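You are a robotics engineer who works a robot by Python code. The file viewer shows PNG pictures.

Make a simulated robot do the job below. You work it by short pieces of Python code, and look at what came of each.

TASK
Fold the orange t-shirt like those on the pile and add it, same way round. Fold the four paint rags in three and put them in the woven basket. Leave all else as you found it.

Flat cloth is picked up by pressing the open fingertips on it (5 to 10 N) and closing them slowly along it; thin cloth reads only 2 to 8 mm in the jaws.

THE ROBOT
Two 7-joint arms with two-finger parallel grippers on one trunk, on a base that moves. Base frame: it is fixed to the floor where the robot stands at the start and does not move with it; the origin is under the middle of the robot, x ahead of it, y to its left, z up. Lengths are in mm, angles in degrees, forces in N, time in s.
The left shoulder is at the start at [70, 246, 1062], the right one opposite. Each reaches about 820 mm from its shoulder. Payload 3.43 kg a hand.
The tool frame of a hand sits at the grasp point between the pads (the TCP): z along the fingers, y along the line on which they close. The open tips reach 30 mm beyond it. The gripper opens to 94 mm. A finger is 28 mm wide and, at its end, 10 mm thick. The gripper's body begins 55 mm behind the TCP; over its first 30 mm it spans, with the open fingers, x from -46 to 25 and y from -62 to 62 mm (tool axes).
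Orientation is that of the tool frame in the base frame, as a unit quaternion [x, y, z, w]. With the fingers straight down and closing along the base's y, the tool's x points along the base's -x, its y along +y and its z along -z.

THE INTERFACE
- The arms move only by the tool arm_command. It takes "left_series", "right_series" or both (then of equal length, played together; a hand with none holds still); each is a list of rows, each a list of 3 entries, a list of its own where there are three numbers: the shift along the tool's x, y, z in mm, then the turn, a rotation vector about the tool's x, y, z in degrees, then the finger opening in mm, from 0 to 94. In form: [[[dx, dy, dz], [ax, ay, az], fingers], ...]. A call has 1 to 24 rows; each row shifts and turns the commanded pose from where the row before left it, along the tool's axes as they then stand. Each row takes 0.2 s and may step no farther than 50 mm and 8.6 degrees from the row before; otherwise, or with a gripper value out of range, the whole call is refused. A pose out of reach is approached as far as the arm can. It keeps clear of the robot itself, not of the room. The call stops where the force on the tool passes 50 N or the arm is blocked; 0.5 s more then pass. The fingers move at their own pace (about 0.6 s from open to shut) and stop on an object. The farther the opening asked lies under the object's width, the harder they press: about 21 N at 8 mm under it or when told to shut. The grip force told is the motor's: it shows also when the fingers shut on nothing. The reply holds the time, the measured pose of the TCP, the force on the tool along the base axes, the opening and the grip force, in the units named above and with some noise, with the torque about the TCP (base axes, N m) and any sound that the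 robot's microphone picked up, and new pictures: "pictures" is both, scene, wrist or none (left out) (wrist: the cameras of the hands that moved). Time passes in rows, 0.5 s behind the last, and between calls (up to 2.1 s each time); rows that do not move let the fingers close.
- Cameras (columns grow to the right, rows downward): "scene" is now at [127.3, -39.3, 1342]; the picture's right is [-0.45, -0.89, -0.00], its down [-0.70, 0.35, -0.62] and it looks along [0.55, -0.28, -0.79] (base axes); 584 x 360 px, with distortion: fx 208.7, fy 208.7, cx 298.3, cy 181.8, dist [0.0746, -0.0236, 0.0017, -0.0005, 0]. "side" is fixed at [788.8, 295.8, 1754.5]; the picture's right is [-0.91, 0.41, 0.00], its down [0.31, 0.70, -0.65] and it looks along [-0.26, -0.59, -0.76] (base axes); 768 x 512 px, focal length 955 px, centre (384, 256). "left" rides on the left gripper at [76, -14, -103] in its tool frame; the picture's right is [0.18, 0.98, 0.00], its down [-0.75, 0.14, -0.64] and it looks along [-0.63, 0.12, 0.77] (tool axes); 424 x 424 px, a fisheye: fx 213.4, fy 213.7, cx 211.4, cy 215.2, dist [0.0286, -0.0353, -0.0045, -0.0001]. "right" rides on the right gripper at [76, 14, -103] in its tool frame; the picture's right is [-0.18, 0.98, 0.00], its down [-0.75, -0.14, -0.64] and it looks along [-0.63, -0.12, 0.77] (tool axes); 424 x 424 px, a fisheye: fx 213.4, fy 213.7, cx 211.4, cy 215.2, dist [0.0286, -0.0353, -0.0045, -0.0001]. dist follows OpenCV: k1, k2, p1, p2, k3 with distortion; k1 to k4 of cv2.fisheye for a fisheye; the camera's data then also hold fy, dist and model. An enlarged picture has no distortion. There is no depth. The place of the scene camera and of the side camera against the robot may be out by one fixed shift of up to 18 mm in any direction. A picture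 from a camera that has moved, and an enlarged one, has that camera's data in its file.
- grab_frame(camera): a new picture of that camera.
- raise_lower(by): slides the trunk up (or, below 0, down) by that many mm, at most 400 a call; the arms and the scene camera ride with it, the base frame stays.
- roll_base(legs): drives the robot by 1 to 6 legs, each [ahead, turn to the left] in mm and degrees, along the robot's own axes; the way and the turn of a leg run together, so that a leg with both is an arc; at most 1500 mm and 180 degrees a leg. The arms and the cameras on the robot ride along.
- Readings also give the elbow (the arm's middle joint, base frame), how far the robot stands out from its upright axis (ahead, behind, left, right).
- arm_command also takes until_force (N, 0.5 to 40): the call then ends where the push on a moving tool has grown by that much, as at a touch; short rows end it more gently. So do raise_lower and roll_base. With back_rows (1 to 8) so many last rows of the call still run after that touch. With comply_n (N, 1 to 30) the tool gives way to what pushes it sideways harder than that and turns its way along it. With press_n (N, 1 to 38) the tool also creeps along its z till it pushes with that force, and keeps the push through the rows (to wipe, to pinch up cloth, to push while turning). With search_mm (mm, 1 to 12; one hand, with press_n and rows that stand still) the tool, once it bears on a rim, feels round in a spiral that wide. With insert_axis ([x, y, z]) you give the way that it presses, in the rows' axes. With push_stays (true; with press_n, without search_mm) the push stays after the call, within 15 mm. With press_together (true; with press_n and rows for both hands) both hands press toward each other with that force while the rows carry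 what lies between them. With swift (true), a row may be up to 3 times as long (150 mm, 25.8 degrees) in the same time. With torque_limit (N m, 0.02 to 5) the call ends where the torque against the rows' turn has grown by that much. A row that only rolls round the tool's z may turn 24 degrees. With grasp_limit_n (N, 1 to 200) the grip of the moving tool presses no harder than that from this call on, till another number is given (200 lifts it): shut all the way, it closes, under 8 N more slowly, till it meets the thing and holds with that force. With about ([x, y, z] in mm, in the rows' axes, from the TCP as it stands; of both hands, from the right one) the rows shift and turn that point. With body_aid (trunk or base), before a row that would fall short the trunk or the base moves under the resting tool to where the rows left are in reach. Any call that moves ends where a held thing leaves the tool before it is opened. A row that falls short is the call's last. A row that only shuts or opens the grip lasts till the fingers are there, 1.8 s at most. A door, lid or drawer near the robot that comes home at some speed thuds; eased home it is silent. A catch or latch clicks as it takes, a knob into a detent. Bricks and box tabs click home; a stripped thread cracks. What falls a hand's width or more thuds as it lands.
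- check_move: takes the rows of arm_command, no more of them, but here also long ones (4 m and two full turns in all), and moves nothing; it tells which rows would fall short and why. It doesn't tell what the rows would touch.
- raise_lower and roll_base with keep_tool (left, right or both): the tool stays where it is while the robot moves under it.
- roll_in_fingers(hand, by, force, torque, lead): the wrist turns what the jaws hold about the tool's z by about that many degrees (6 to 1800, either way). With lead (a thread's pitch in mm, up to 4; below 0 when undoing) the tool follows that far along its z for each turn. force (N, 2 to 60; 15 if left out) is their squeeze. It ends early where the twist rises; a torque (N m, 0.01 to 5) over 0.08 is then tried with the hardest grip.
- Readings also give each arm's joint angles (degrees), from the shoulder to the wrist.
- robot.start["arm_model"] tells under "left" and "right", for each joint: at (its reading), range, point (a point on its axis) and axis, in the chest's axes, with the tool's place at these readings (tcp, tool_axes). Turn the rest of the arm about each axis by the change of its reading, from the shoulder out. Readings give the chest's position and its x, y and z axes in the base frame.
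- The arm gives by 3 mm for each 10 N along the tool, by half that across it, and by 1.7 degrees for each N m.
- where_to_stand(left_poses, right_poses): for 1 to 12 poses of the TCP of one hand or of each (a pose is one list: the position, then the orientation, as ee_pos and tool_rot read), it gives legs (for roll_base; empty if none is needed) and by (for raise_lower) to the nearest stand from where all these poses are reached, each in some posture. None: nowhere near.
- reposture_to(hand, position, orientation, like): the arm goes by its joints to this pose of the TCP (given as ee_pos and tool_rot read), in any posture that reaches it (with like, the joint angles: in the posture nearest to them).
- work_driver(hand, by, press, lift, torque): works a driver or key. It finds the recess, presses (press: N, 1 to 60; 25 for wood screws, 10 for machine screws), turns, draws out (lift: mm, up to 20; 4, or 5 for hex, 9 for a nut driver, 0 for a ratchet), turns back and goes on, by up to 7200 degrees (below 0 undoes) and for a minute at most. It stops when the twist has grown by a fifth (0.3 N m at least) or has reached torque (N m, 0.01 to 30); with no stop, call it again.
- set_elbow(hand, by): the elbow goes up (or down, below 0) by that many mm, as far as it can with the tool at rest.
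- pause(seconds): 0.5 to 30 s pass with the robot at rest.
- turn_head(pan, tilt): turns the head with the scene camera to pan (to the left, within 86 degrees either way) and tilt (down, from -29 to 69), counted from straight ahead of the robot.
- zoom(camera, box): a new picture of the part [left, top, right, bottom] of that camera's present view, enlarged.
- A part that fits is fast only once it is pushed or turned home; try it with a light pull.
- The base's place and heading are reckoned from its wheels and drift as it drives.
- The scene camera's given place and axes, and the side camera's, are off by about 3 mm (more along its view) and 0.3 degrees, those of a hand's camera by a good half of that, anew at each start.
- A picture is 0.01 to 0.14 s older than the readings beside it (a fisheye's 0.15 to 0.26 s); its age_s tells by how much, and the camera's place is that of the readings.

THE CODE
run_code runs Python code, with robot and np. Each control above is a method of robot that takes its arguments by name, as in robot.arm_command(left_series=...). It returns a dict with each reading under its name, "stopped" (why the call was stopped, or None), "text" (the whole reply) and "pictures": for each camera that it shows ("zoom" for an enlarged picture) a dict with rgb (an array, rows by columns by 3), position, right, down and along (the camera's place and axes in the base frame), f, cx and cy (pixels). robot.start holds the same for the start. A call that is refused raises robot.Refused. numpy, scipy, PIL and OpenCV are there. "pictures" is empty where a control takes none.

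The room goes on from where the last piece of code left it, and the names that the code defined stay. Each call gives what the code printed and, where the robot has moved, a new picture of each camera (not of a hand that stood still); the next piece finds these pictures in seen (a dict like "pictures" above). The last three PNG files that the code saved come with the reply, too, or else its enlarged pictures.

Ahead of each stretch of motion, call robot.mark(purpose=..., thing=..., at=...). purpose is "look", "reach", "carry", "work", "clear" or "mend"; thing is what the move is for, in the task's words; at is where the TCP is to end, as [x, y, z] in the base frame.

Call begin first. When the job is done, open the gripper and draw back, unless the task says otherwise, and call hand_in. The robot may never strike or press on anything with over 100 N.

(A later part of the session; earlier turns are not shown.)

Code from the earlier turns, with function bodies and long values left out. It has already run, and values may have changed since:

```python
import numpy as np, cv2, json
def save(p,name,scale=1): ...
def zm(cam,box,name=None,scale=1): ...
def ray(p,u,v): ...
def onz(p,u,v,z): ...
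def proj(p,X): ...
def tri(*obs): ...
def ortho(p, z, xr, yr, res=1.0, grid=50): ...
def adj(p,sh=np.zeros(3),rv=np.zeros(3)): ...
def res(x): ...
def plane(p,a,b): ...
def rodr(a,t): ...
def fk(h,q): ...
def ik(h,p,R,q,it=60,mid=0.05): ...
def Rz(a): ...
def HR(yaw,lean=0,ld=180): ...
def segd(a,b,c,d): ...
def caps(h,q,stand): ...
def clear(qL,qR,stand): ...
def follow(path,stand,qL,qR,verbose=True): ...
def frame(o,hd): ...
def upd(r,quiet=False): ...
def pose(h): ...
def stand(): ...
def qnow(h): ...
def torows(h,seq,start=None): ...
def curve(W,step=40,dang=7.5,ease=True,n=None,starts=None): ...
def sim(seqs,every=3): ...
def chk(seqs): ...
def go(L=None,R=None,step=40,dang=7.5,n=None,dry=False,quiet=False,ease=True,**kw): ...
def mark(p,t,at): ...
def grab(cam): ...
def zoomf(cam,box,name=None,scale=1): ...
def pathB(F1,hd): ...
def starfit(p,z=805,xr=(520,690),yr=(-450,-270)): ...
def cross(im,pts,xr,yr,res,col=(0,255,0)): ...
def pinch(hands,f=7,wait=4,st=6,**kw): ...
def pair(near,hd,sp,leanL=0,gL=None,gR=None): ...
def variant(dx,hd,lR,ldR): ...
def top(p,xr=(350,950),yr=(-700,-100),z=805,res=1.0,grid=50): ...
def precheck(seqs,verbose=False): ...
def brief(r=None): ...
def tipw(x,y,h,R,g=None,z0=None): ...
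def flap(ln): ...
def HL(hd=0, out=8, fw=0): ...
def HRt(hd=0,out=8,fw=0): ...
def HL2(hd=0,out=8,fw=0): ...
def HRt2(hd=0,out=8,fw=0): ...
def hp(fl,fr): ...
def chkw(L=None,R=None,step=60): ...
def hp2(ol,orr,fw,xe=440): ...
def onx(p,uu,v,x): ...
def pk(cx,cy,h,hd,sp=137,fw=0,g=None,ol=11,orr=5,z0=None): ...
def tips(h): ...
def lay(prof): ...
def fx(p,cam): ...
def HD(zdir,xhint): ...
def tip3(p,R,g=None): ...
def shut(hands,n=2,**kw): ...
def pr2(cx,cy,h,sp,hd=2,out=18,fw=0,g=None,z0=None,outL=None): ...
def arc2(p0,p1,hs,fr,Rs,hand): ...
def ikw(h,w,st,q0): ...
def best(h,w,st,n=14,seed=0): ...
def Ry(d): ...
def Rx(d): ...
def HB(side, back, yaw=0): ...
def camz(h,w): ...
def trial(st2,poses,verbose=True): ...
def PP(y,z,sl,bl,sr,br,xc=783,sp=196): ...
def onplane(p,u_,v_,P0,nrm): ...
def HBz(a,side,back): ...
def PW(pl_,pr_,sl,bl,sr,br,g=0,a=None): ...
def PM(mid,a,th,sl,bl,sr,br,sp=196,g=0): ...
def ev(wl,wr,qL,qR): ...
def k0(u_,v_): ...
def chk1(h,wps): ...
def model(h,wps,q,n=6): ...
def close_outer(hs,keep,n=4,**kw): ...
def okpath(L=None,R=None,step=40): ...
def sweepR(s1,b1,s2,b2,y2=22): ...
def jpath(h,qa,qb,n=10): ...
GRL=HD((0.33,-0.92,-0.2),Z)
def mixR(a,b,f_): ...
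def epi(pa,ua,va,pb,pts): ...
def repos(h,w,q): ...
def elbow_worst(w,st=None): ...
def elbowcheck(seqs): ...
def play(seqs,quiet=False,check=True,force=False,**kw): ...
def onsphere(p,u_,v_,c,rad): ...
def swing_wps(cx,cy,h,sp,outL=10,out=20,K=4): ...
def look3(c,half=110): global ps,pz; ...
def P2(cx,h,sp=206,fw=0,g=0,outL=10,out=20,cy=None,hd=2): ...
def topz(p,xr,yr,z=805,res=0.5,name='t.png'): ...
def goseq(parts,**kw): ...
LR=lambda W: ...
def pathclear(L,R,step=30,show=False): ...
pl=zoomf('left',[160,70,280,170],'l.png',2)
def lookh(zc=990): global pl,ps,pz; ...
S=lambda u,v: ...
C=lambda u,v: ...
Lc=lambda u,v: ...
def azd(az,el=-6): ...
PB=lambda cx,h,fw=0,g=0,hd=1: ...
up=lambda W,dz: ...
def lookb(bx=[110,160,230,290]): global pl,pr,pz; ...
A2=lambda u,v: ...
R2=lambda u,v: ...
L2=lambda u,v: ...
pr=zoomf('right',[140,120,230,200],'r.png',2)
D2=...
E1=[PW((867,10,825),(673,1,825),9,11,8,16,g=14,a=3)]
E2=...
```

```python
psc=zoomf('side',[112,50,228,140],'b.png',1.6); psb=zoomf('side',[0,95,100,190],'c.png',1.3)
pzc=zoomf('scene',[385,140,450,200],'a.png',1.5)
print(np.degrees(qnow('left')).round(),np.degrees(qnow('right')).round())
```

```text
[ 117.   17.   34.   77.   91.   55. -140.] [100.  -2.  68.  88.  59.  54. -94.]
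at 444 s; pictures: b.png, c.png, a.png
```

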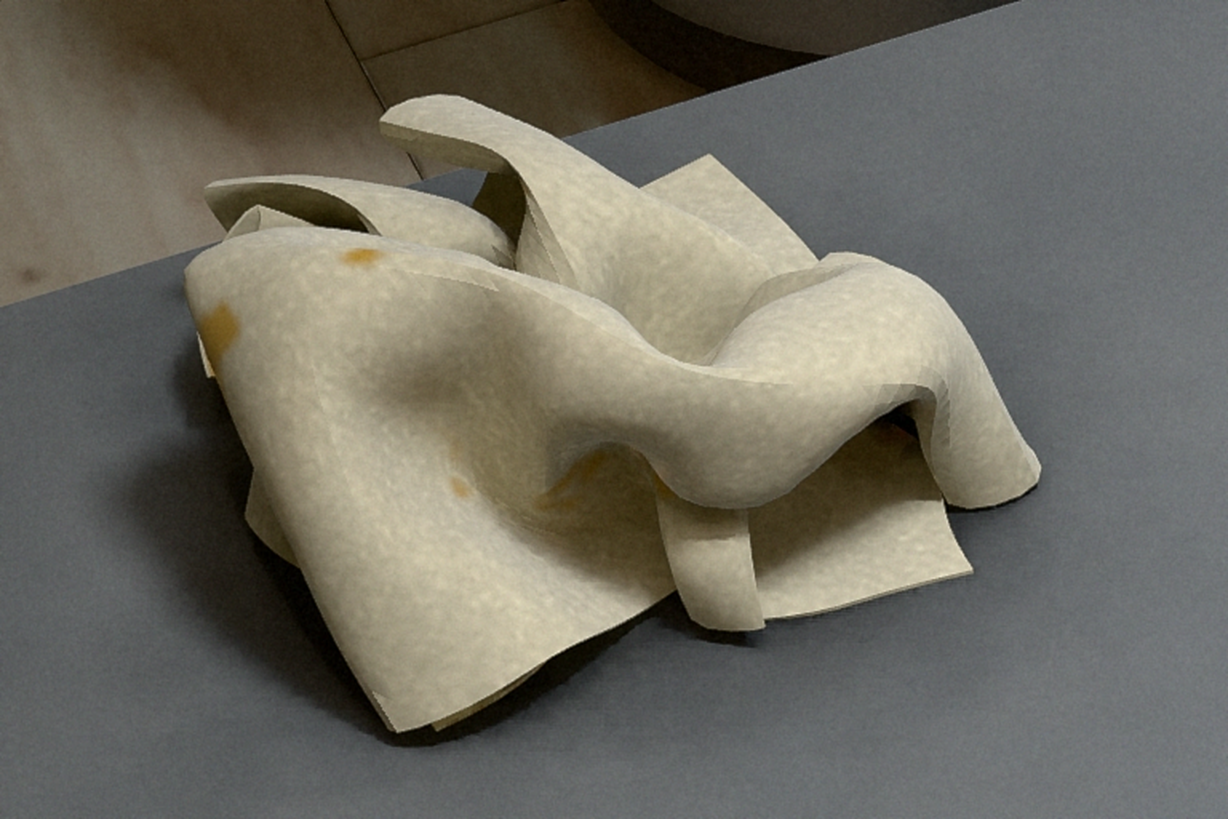

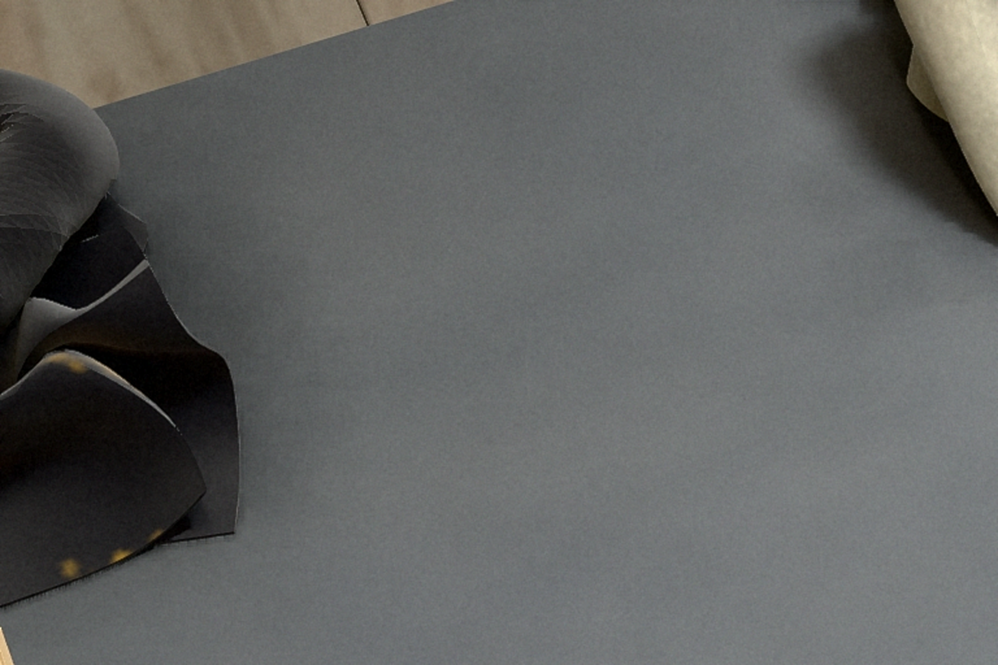

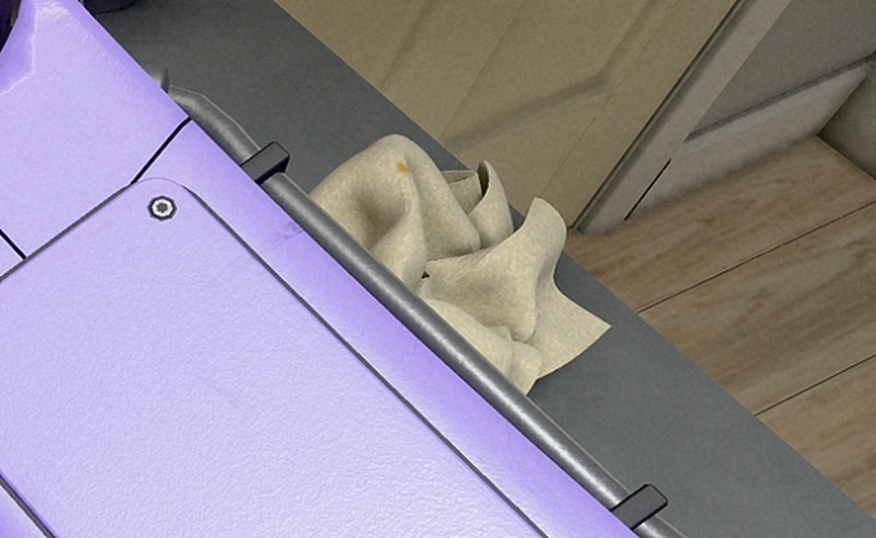

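```python
for nm,(u,v,z) in dict(corner=(972,571,804),e1=(765,620,804),e1b=(870,597,804),e2=(942,498,804),e2b=(915,430,804),foot1=(960,507,806),foot2=(1000,504,806),foot3=(1041,475,808),curl=(765,628,808),curl2=(700,628,808),c2=(709,154,804),bulge=(730,505,835),b2=(915,400,835)).items():
    print(nm,onz(psc,u/1.6,v/1.6,z).round())
print('c2 scene',onz(pzc,610/1.5,326/1.5,804).round(),onz(pzc,540/1.5,375/1.5,804).round(),onz(pzc,556/1.5,283/1.5,804).round(),'edge',onz(pzc,700/1.5,380/1.5,802).round())
print('black',[onz(psb,u/1.3,v/1.3,804).round() for u,v in [(234,533),(165,543),(240,440),(205,492),(0,607)]])
```

```text
corner [ 575. -825.  804.]
e1 [ 610. -827.  804.]
e1b [ 593. -826.  804.]
e2 [ 574. -845.  804.]
e2b [ 573. -863.  804.]
foot1 [ 573. -839.  806.]
foot2 [ 566. -837.  806.]
foot3 [ 558. -839.  808.]
curl [ 611. -821.  808.]
curl2 [ 621. -825.  808.]
c2 [ 584. -948.  804.]
bulge [ 613. -821.  835.]
b2 [ 578. -833.  835.]
c2 scene [ 581. -948.  804.] [ 572. -899.  804.] [ 610. -945.  804.] edge [ 543. -963.  802.]
black [array([ 841., -808.,  804.]), array([ 854., -810.,  804.]), array([ 834., -834.,  804.]), array([ 844., -822.,  804.]), array([ 888., -805.,  804.])]
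at 444 s; pictures: none, as the robot has not moved
```

```python
Rc=HR(98,7,118)
print(Rc.round(2))
for args in [(44,31,34,29),(46,32,36,30),(50,34,44,32)]:
    R_=[tip3((676,-50,945),HBz(2,args[0],args[1]),30),tip3((660,-180,965),HBz(22,args[2],args[3]),32),tip3((650,-430,950),HBz(40,16,14),32),tip3((600,-800,925),HR(85,5,118),30),tipw(587,-934,62,Rc,30)]
    Lw=[tip3((835,-10,945),HBz(10,12,26),34),tip3((785,-45,965),HBz(24,12,28),36),tip3((700,-150,985),mixR(HBz(20,16,28),GRL,.55),40),tip3((622,-268,982),mixR(HBz(20,16,28),GRL,.95),42),tip3((612,-280,980),GRL,42)]
    print(args,okpath(Lw,R_,42))
chkw(Lw,R_)
```

```text
[[ 0.14 -0.99  0.06]
 [-0.98 -0.14 -0.11]
 [ 0.11 -0.04 -0.99]]
(44, 31, 34, 29) 0
(46, 32, 36, 30) 0
(50, 34, 44, 32) 31
every row is in reach
at 444 s; pictures: scene, side
```

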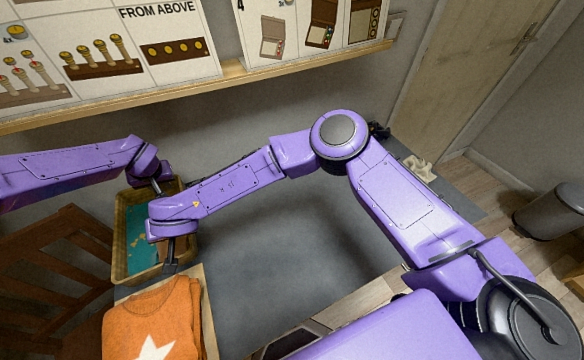

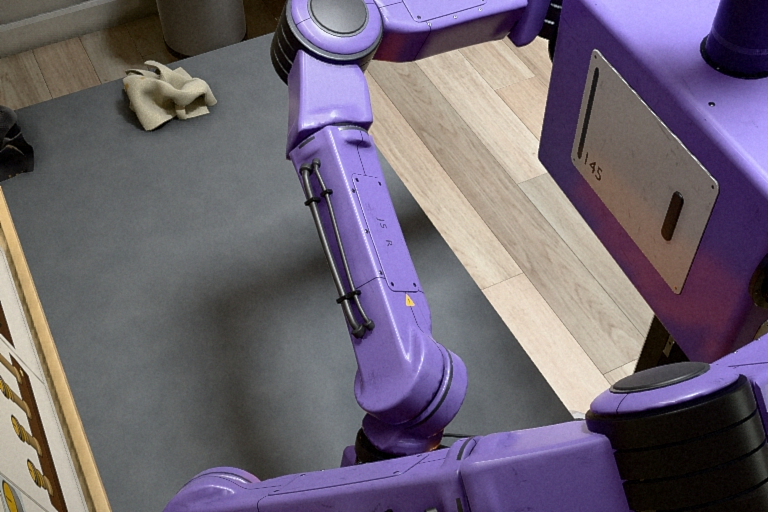

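```python
print(pathclear(Lw,R_,42))
mark('reach','cream paint rag',R_[-1][0])
r=go(Lw,R_,step=46)
print(np.degrees(qnow('left')).round(),np.degrees(qnow('right')).round())
pz=zoomf('scene',[95,165,215,295],'a.png',2.2); pr=zoomf('right',[120,60,300,240],'r.png',2); ps=zoomf('side',[112,40,228,130],'b.png',1.3)
```

```text
{'arms': np.int64(30), 'shelf': np.int64(40), 'wall': np.int64(74), 'span': (np.int64(163), np.int64(665)), 'err': array([0, 0]), 'ok': 31}
t=452.0 stopped=None
  l p=[602.4, -253.0, 985.7] F=[0.2, 2.2, -2.8] grip=41.2 gf=0
  r p=[584.0, -931.3, 896.0] F=[0.1, 0.0, -0.7] grip=30.1 gf=0
  stops so far: 1
[ 90.  43.  63. 125. 140. -22. -50.] [ 126.   53.  -19.   54.    2.  -58. -132.]
at 452 s; pictures: scene, right, left, side, a.png, r.png, b.png
```

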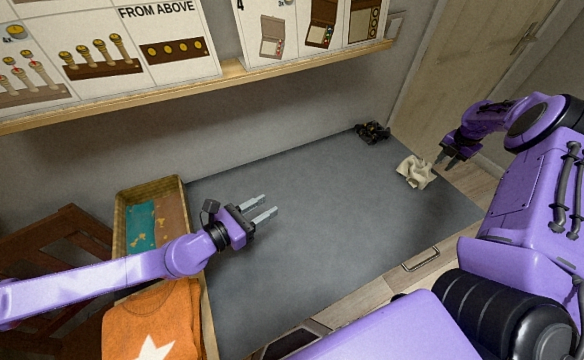

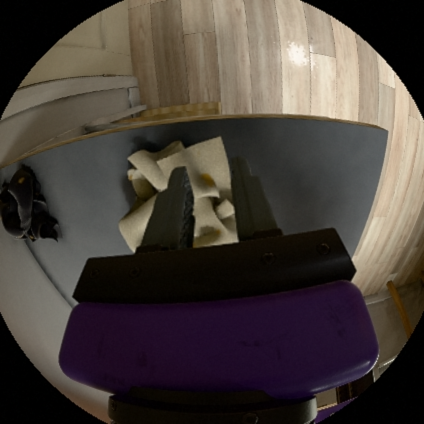

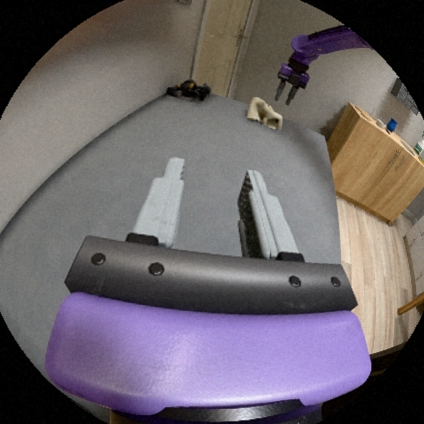

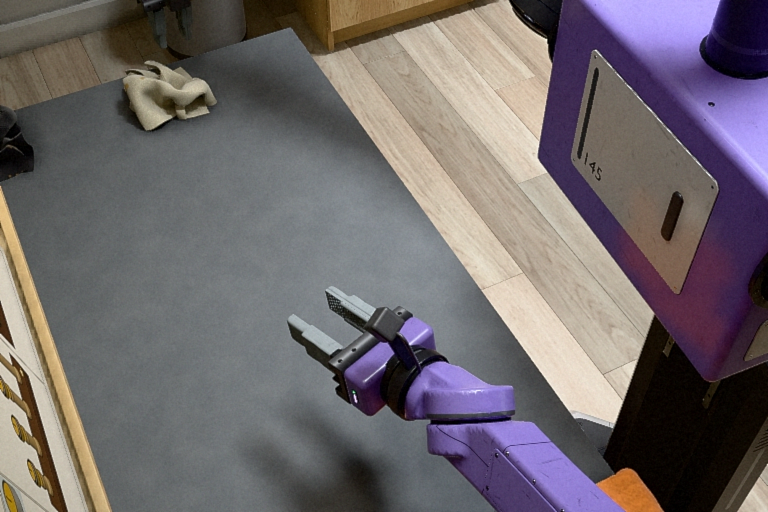

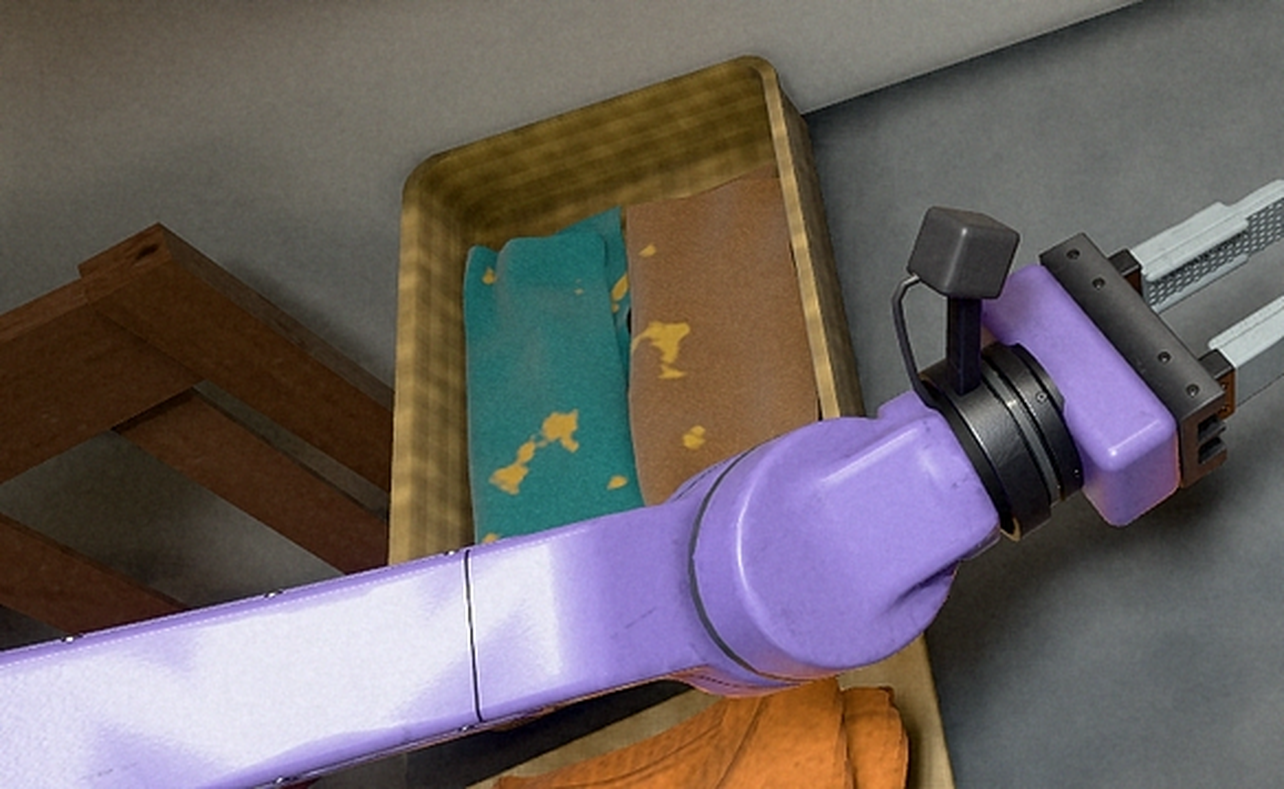

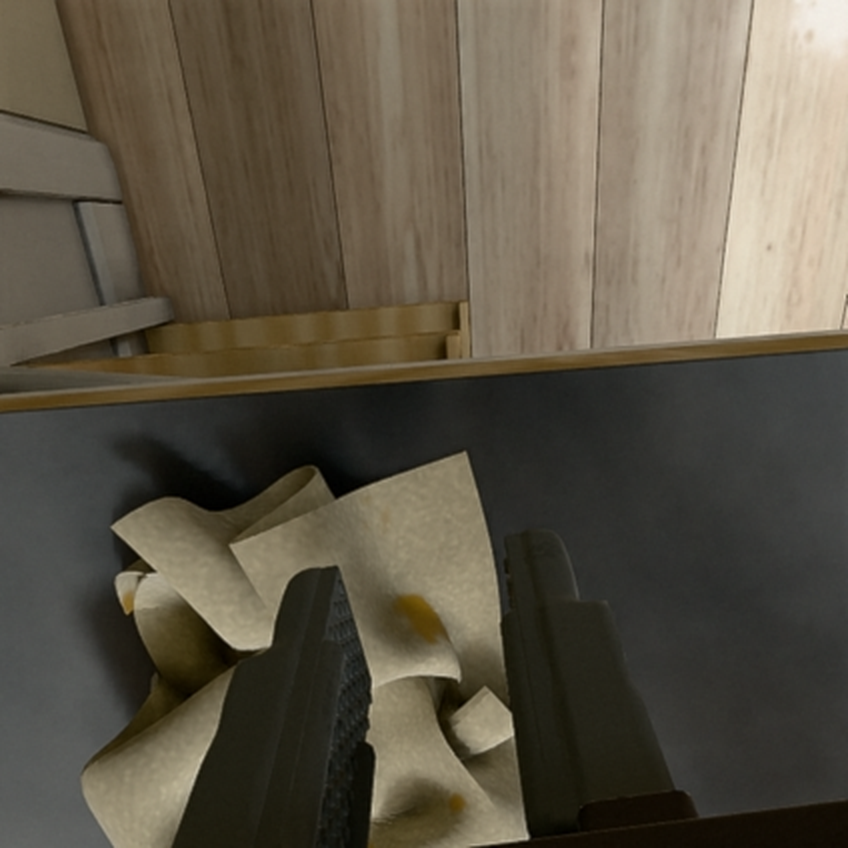

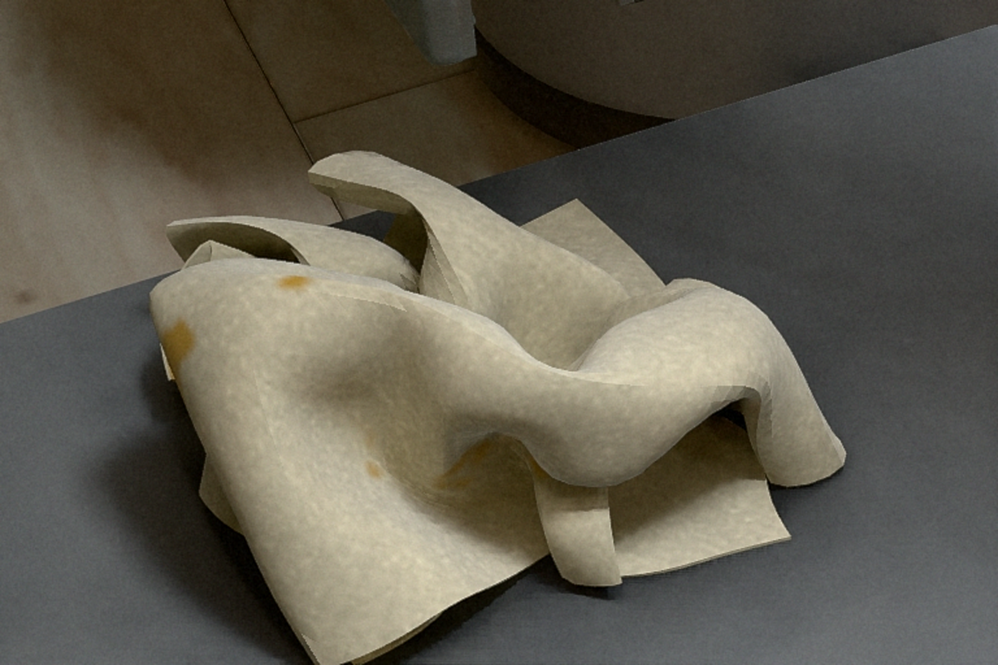

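```python
print('corner',onz(pr,466/2,452/2,804).round(),tri((pr,466/2,452/2),(ps,576/1.3,199/1.3)))
print('edgeA',[onz(pr,u/2,v/2,804).round() for u,v in [(485,520),(498,590),(503,660)]])
print('edgeB',[onz(pr,u/2,v/2,804).round() for u,v in [(400,474),(335,498)]], tri((pr,230/2,545/2),(ps,310/1.3,178/1.3)))
print('table edge',[onz(pr,u/2,v/2,802).round() for u,v in [(300,390),(466,378),(600,367)]])
p_=zoomf('right',[100,70,250,140],'c.png',2)
```

```text
corner [ 580. -952.  804.] (array([ 581.8, -951.7,  801. ]), [1.9, 1.9])
edgeA [array([ 575., -935.,  804.]), array([ 571., -915.,  804.]), array([ 570., -893.,  804.])]
edgeB [array([ 597., -947.,  804.]), array([ 615., -941.,  804.])] (array([ 637.2, -939.2,  832.9]), [1.7, 1.7])
table edge [array([ 621., -967.,  802.]), array([ 580., -969.,  802.]), array([ 547., -970.,  802.])]
at 452 s; pictures: c.png
```

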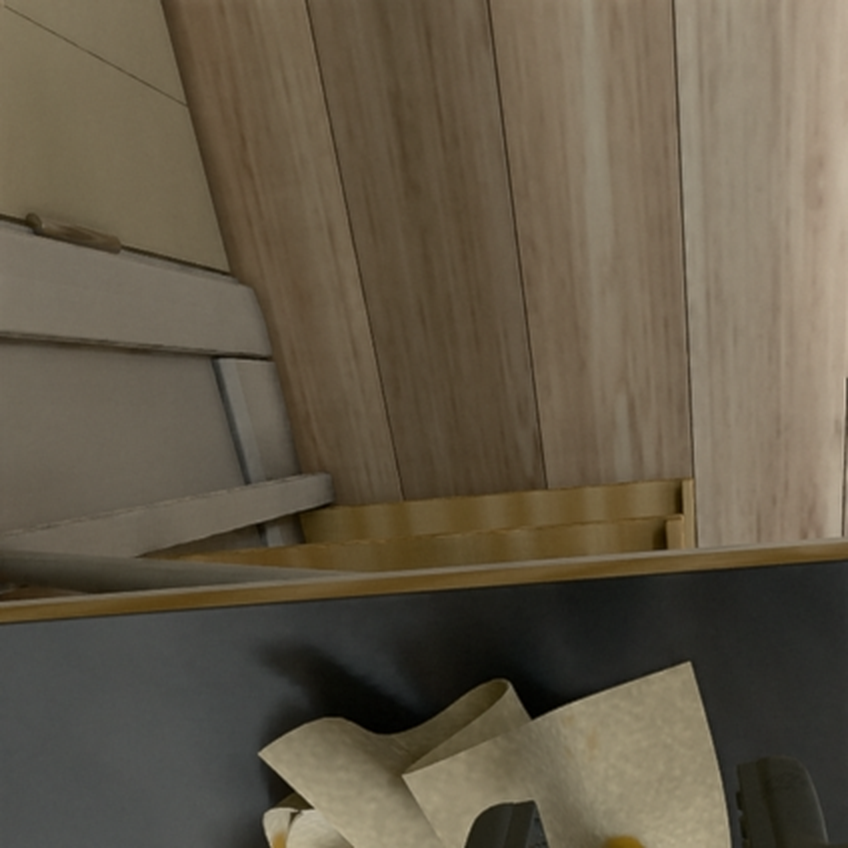

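```python
for ln,az in [(4.5,140),(6,130),(7,120)]:
    w=tipw(584,-935,5,HR(104,ln,az),29); ok=okpath(None,[w,tipw(584,-935,-3,HR(104,ln,az),29)],22); print(ln,ok)
    if ok: break
mark('reach','cream paint rag',w[0])
r=go(None,[w],step=22,quiet=True)
r=pinch(['right'],f=7,wait=3,st=5)
pr=zoomf('right',[140,90,280,230],'r.png',2); ps=zoomf('side',[112,30,228,120],'b.png',1.3)
```

```text
4.5 5
t=461.3 stopped=None
  l p=[602.2, -252.2, 986.2] F=[0.4, 1.9, -3.0] grip=41.2 gf=0
  r p=[584.0, -933.0, 832.0] F=[1.2, 0.6, 7.8] grip=1.9 gf=6
  stops so far: 1
at 461 s; pictures: scene, right, side, r.png, b.png
```

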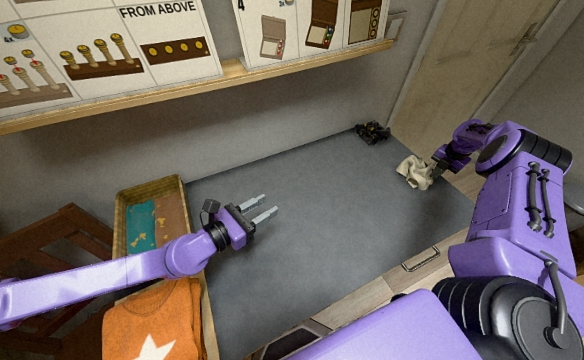

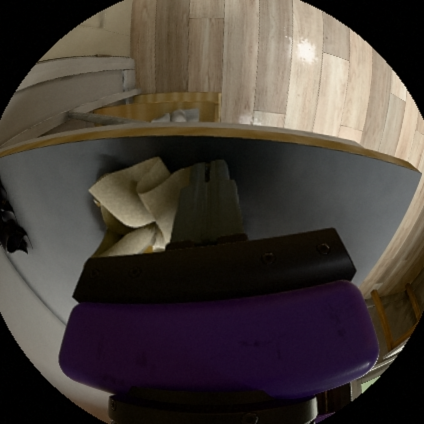

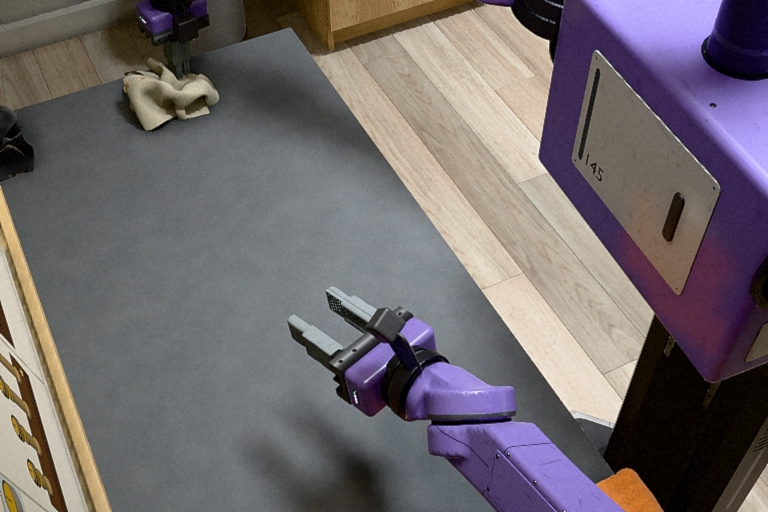

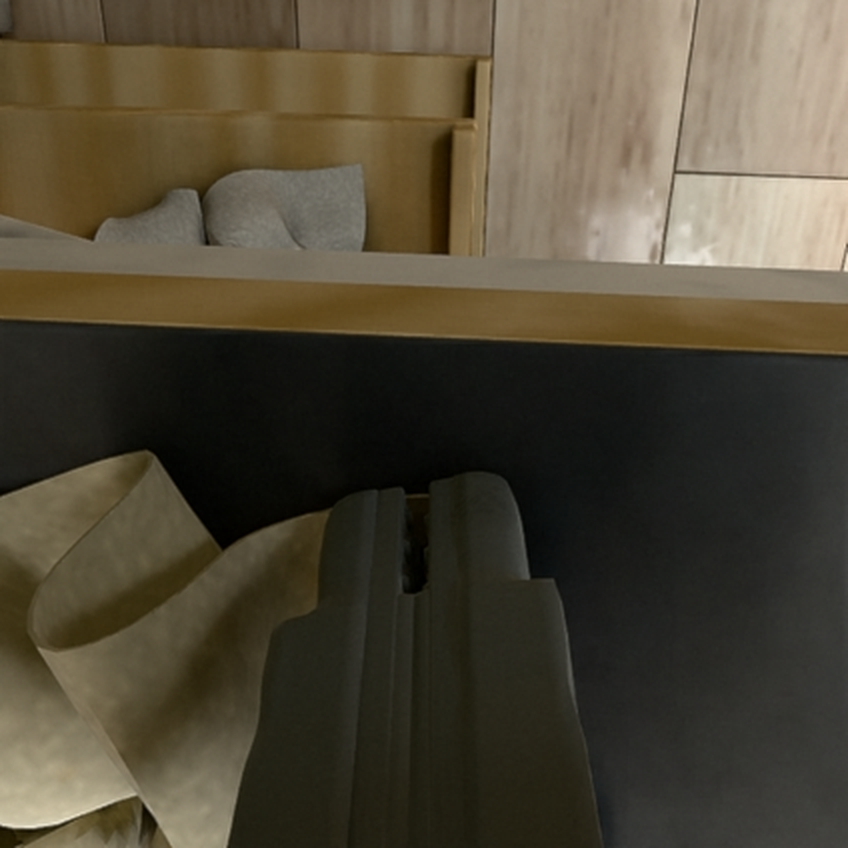

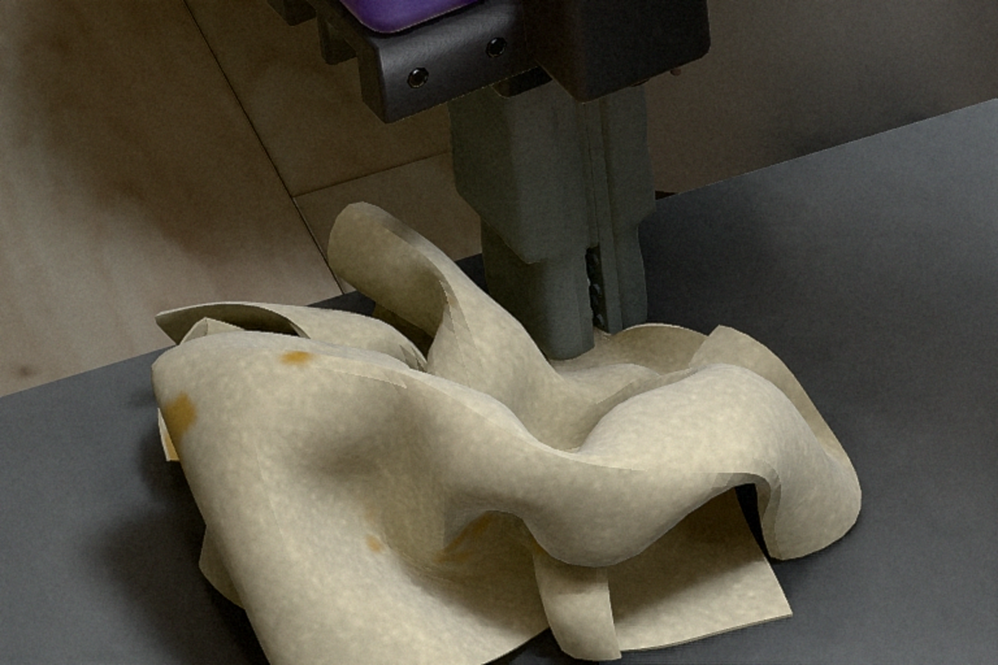

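```python
w=tipw(588,-928,34,HR(102,6,120),0)
mark('carry','cream paint rag',w[0])
r=go(None,[w],step=16)
pr=zoomf('right',[140,90,280,230],'r.png',2); ps=zoomf('side',[112,20,228,110],'b.png',1.3)
```

```text
t=462.7 stopped=None
  l p=[602.6, -253.2, 985.9] F=[0.2, 2.0, -3.2] grip=41.2 gf=0
  r p=[585.0, -925.7, 862.3] F=[0.2, -0.1, -0.5] grip=1.9 gf=7
  stops so far: 1
at 463 s; pictures: scene, right, side, r.png, b.png
```

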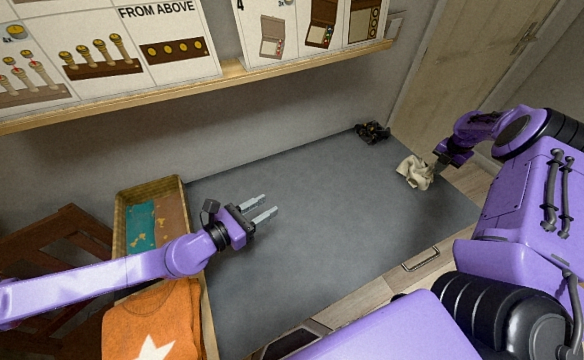

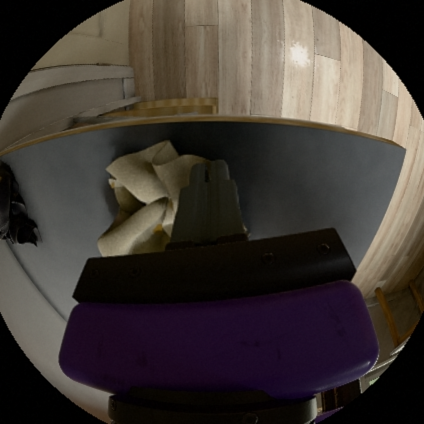

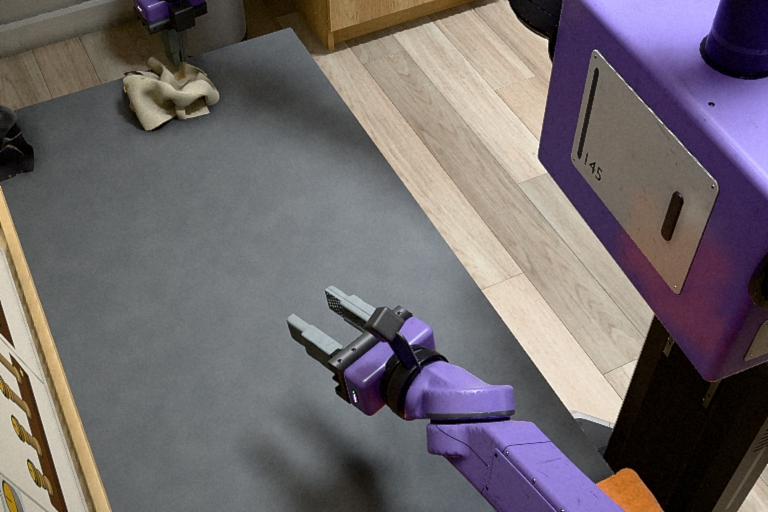

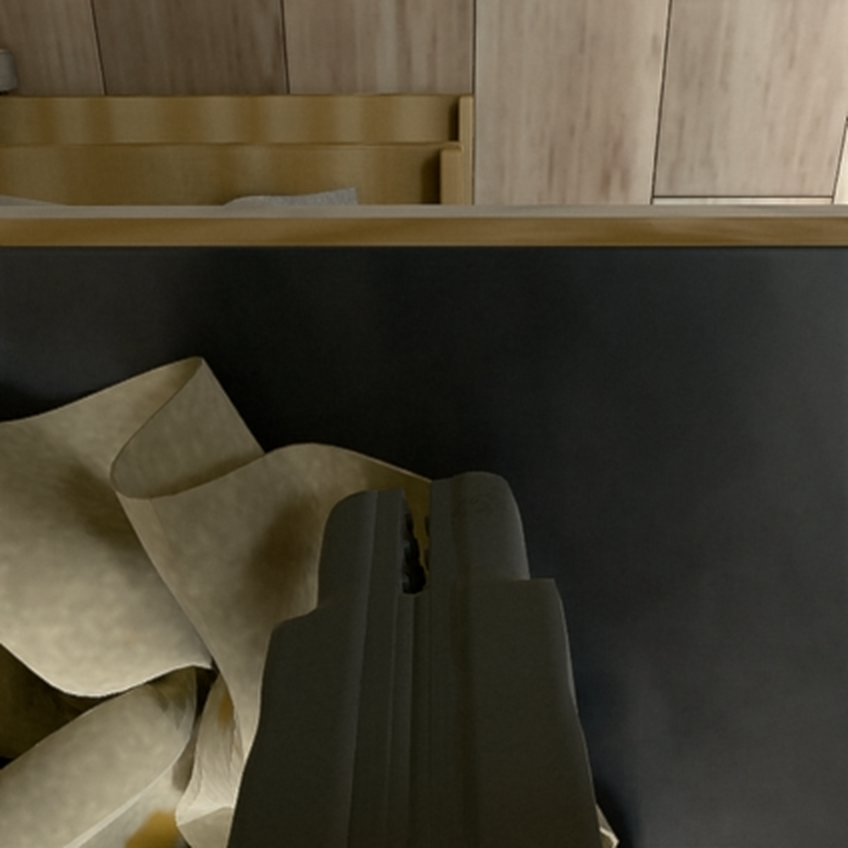

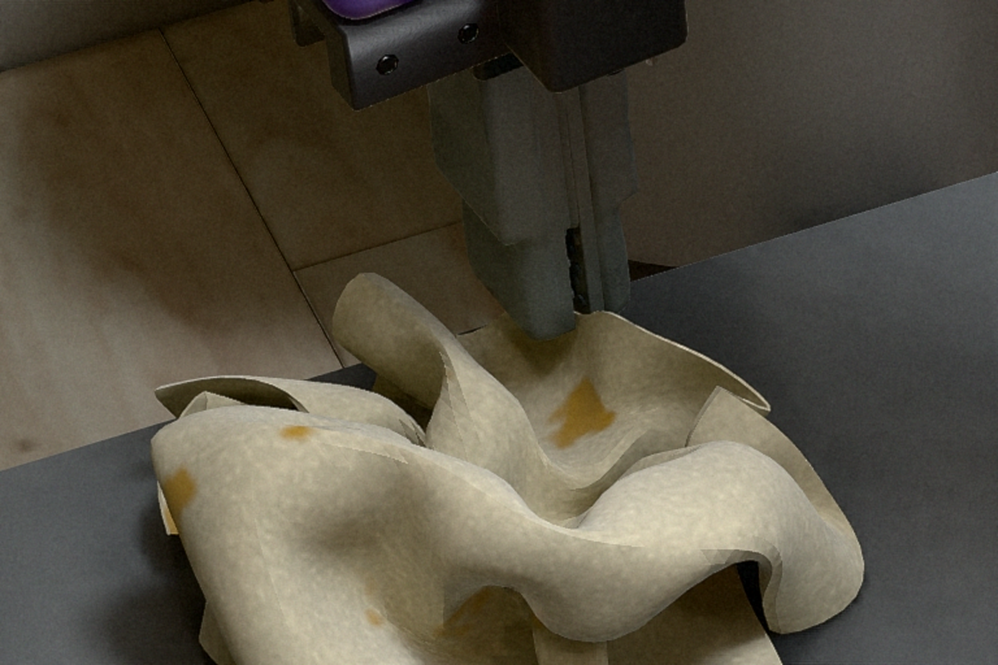

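```python
R_=[tip3((596,-890,900),HR(100,8,110),0),tip3((618,-700,1060),HR(94,18,95),0),tip3((636,-446,1178),Rz(-15)@HR(90,35,90),0)]
print(okpath(None,R_,36))
mark('carry','cream paint rag',R_[-1][0])
r=go(None,R_,step=36)
lookh()
```

```text
19
t=467.0 stopped=None
  l p=[602.7, -253.2, 985.9] F=[0.2, 1.9, -2.9] grip=41.2 gf=0
  r p=[640.7, -428.7, 1201.7] F=[0.5, -0.7, -0.1] grip=1.9 gf=8
  stops so far: 1
at 468 s; pictures: scene, right, side, a.png, b.png, l.png
```

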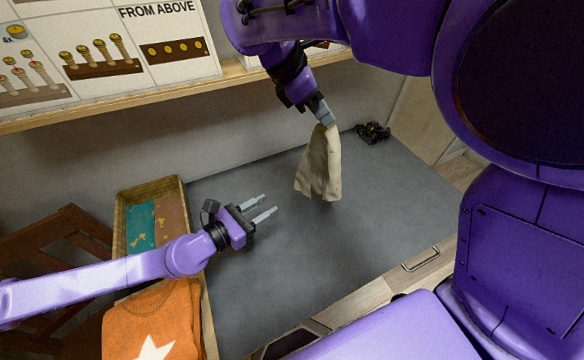

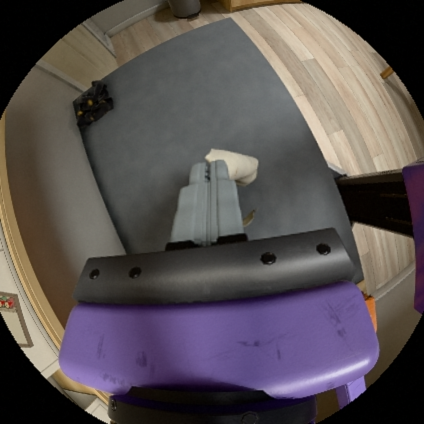

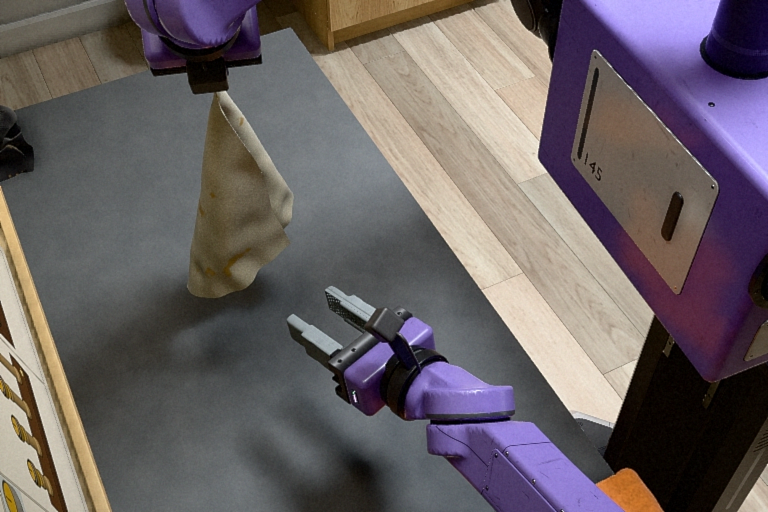

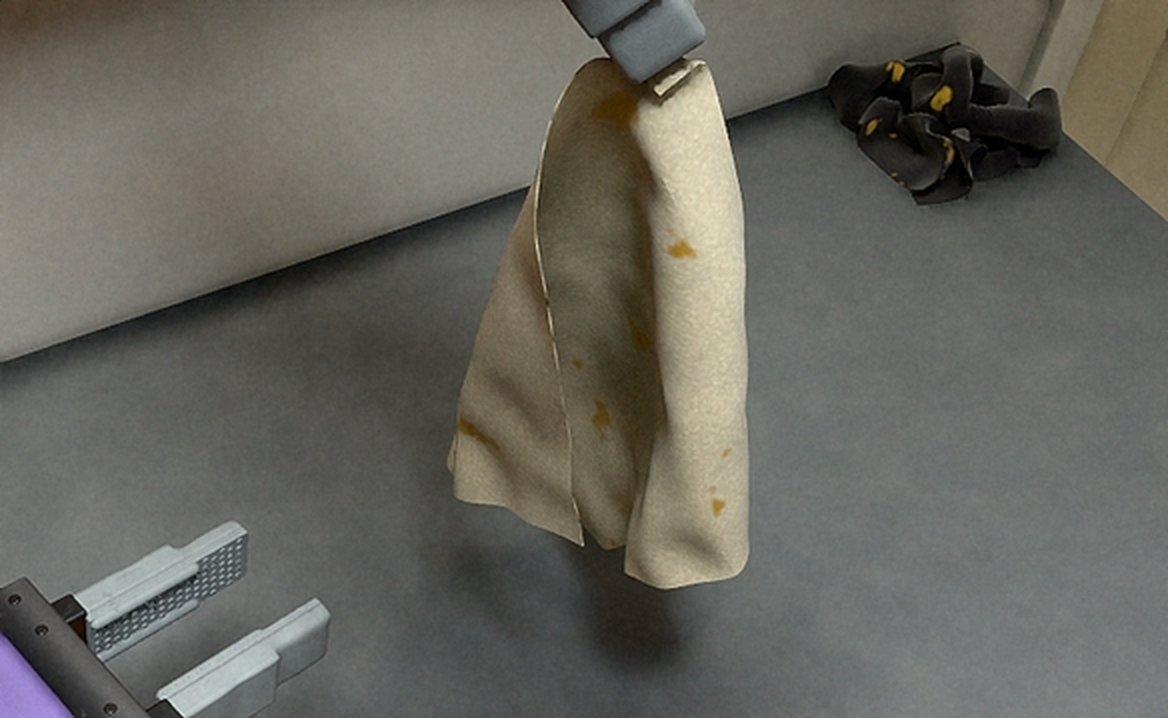

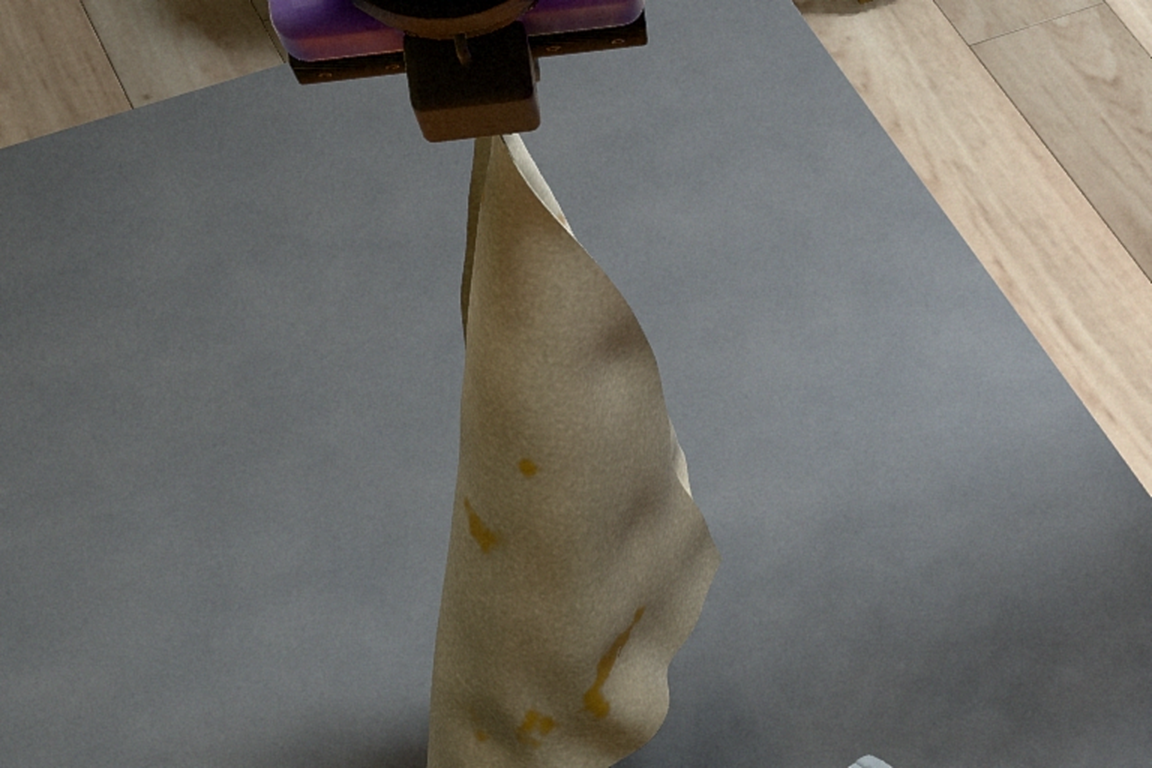

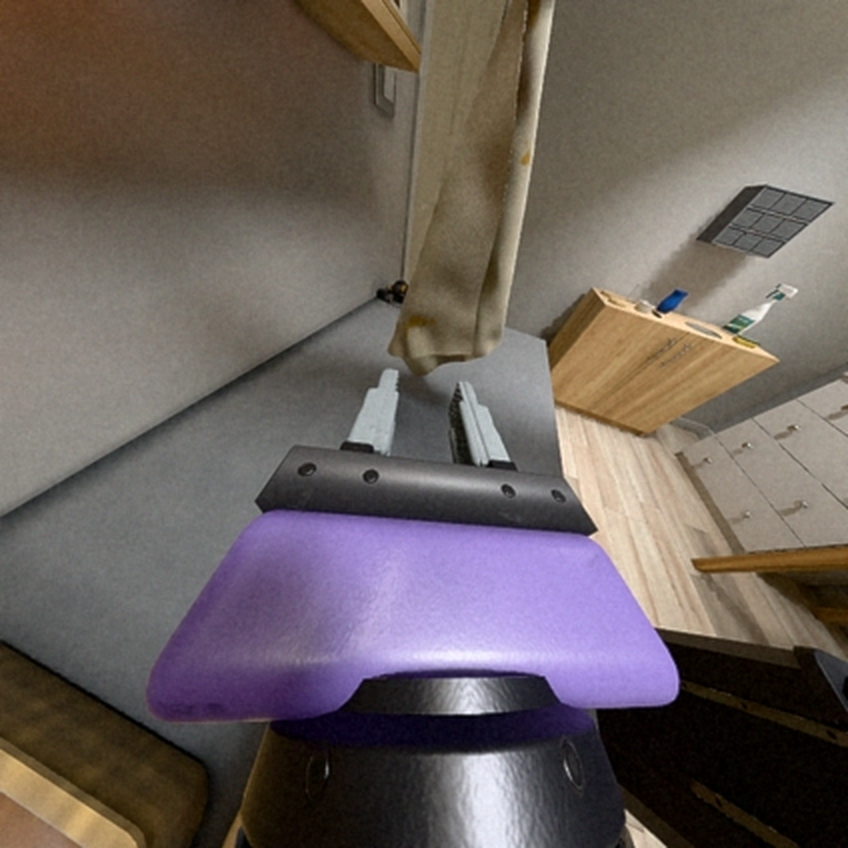

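```python
def lookh(zc=990):
    global pz,ps,pl
    uv=proj(grab('scene'),np.array([(630,-430,zc)],float))[0]; pz=zoomf('scene',[uv[0]-55,uv[1]-65,uv[0]+55,uv[1]+45],'a.png',2)
    ps=zoomf('side',[120,70,360,320],'b.png',1.5); pl=zoomf('left',[150,20,310,200],'l.png',2)
lookh()
```

```text
at 472 s; pictures: a.png, b.png, l.png
```

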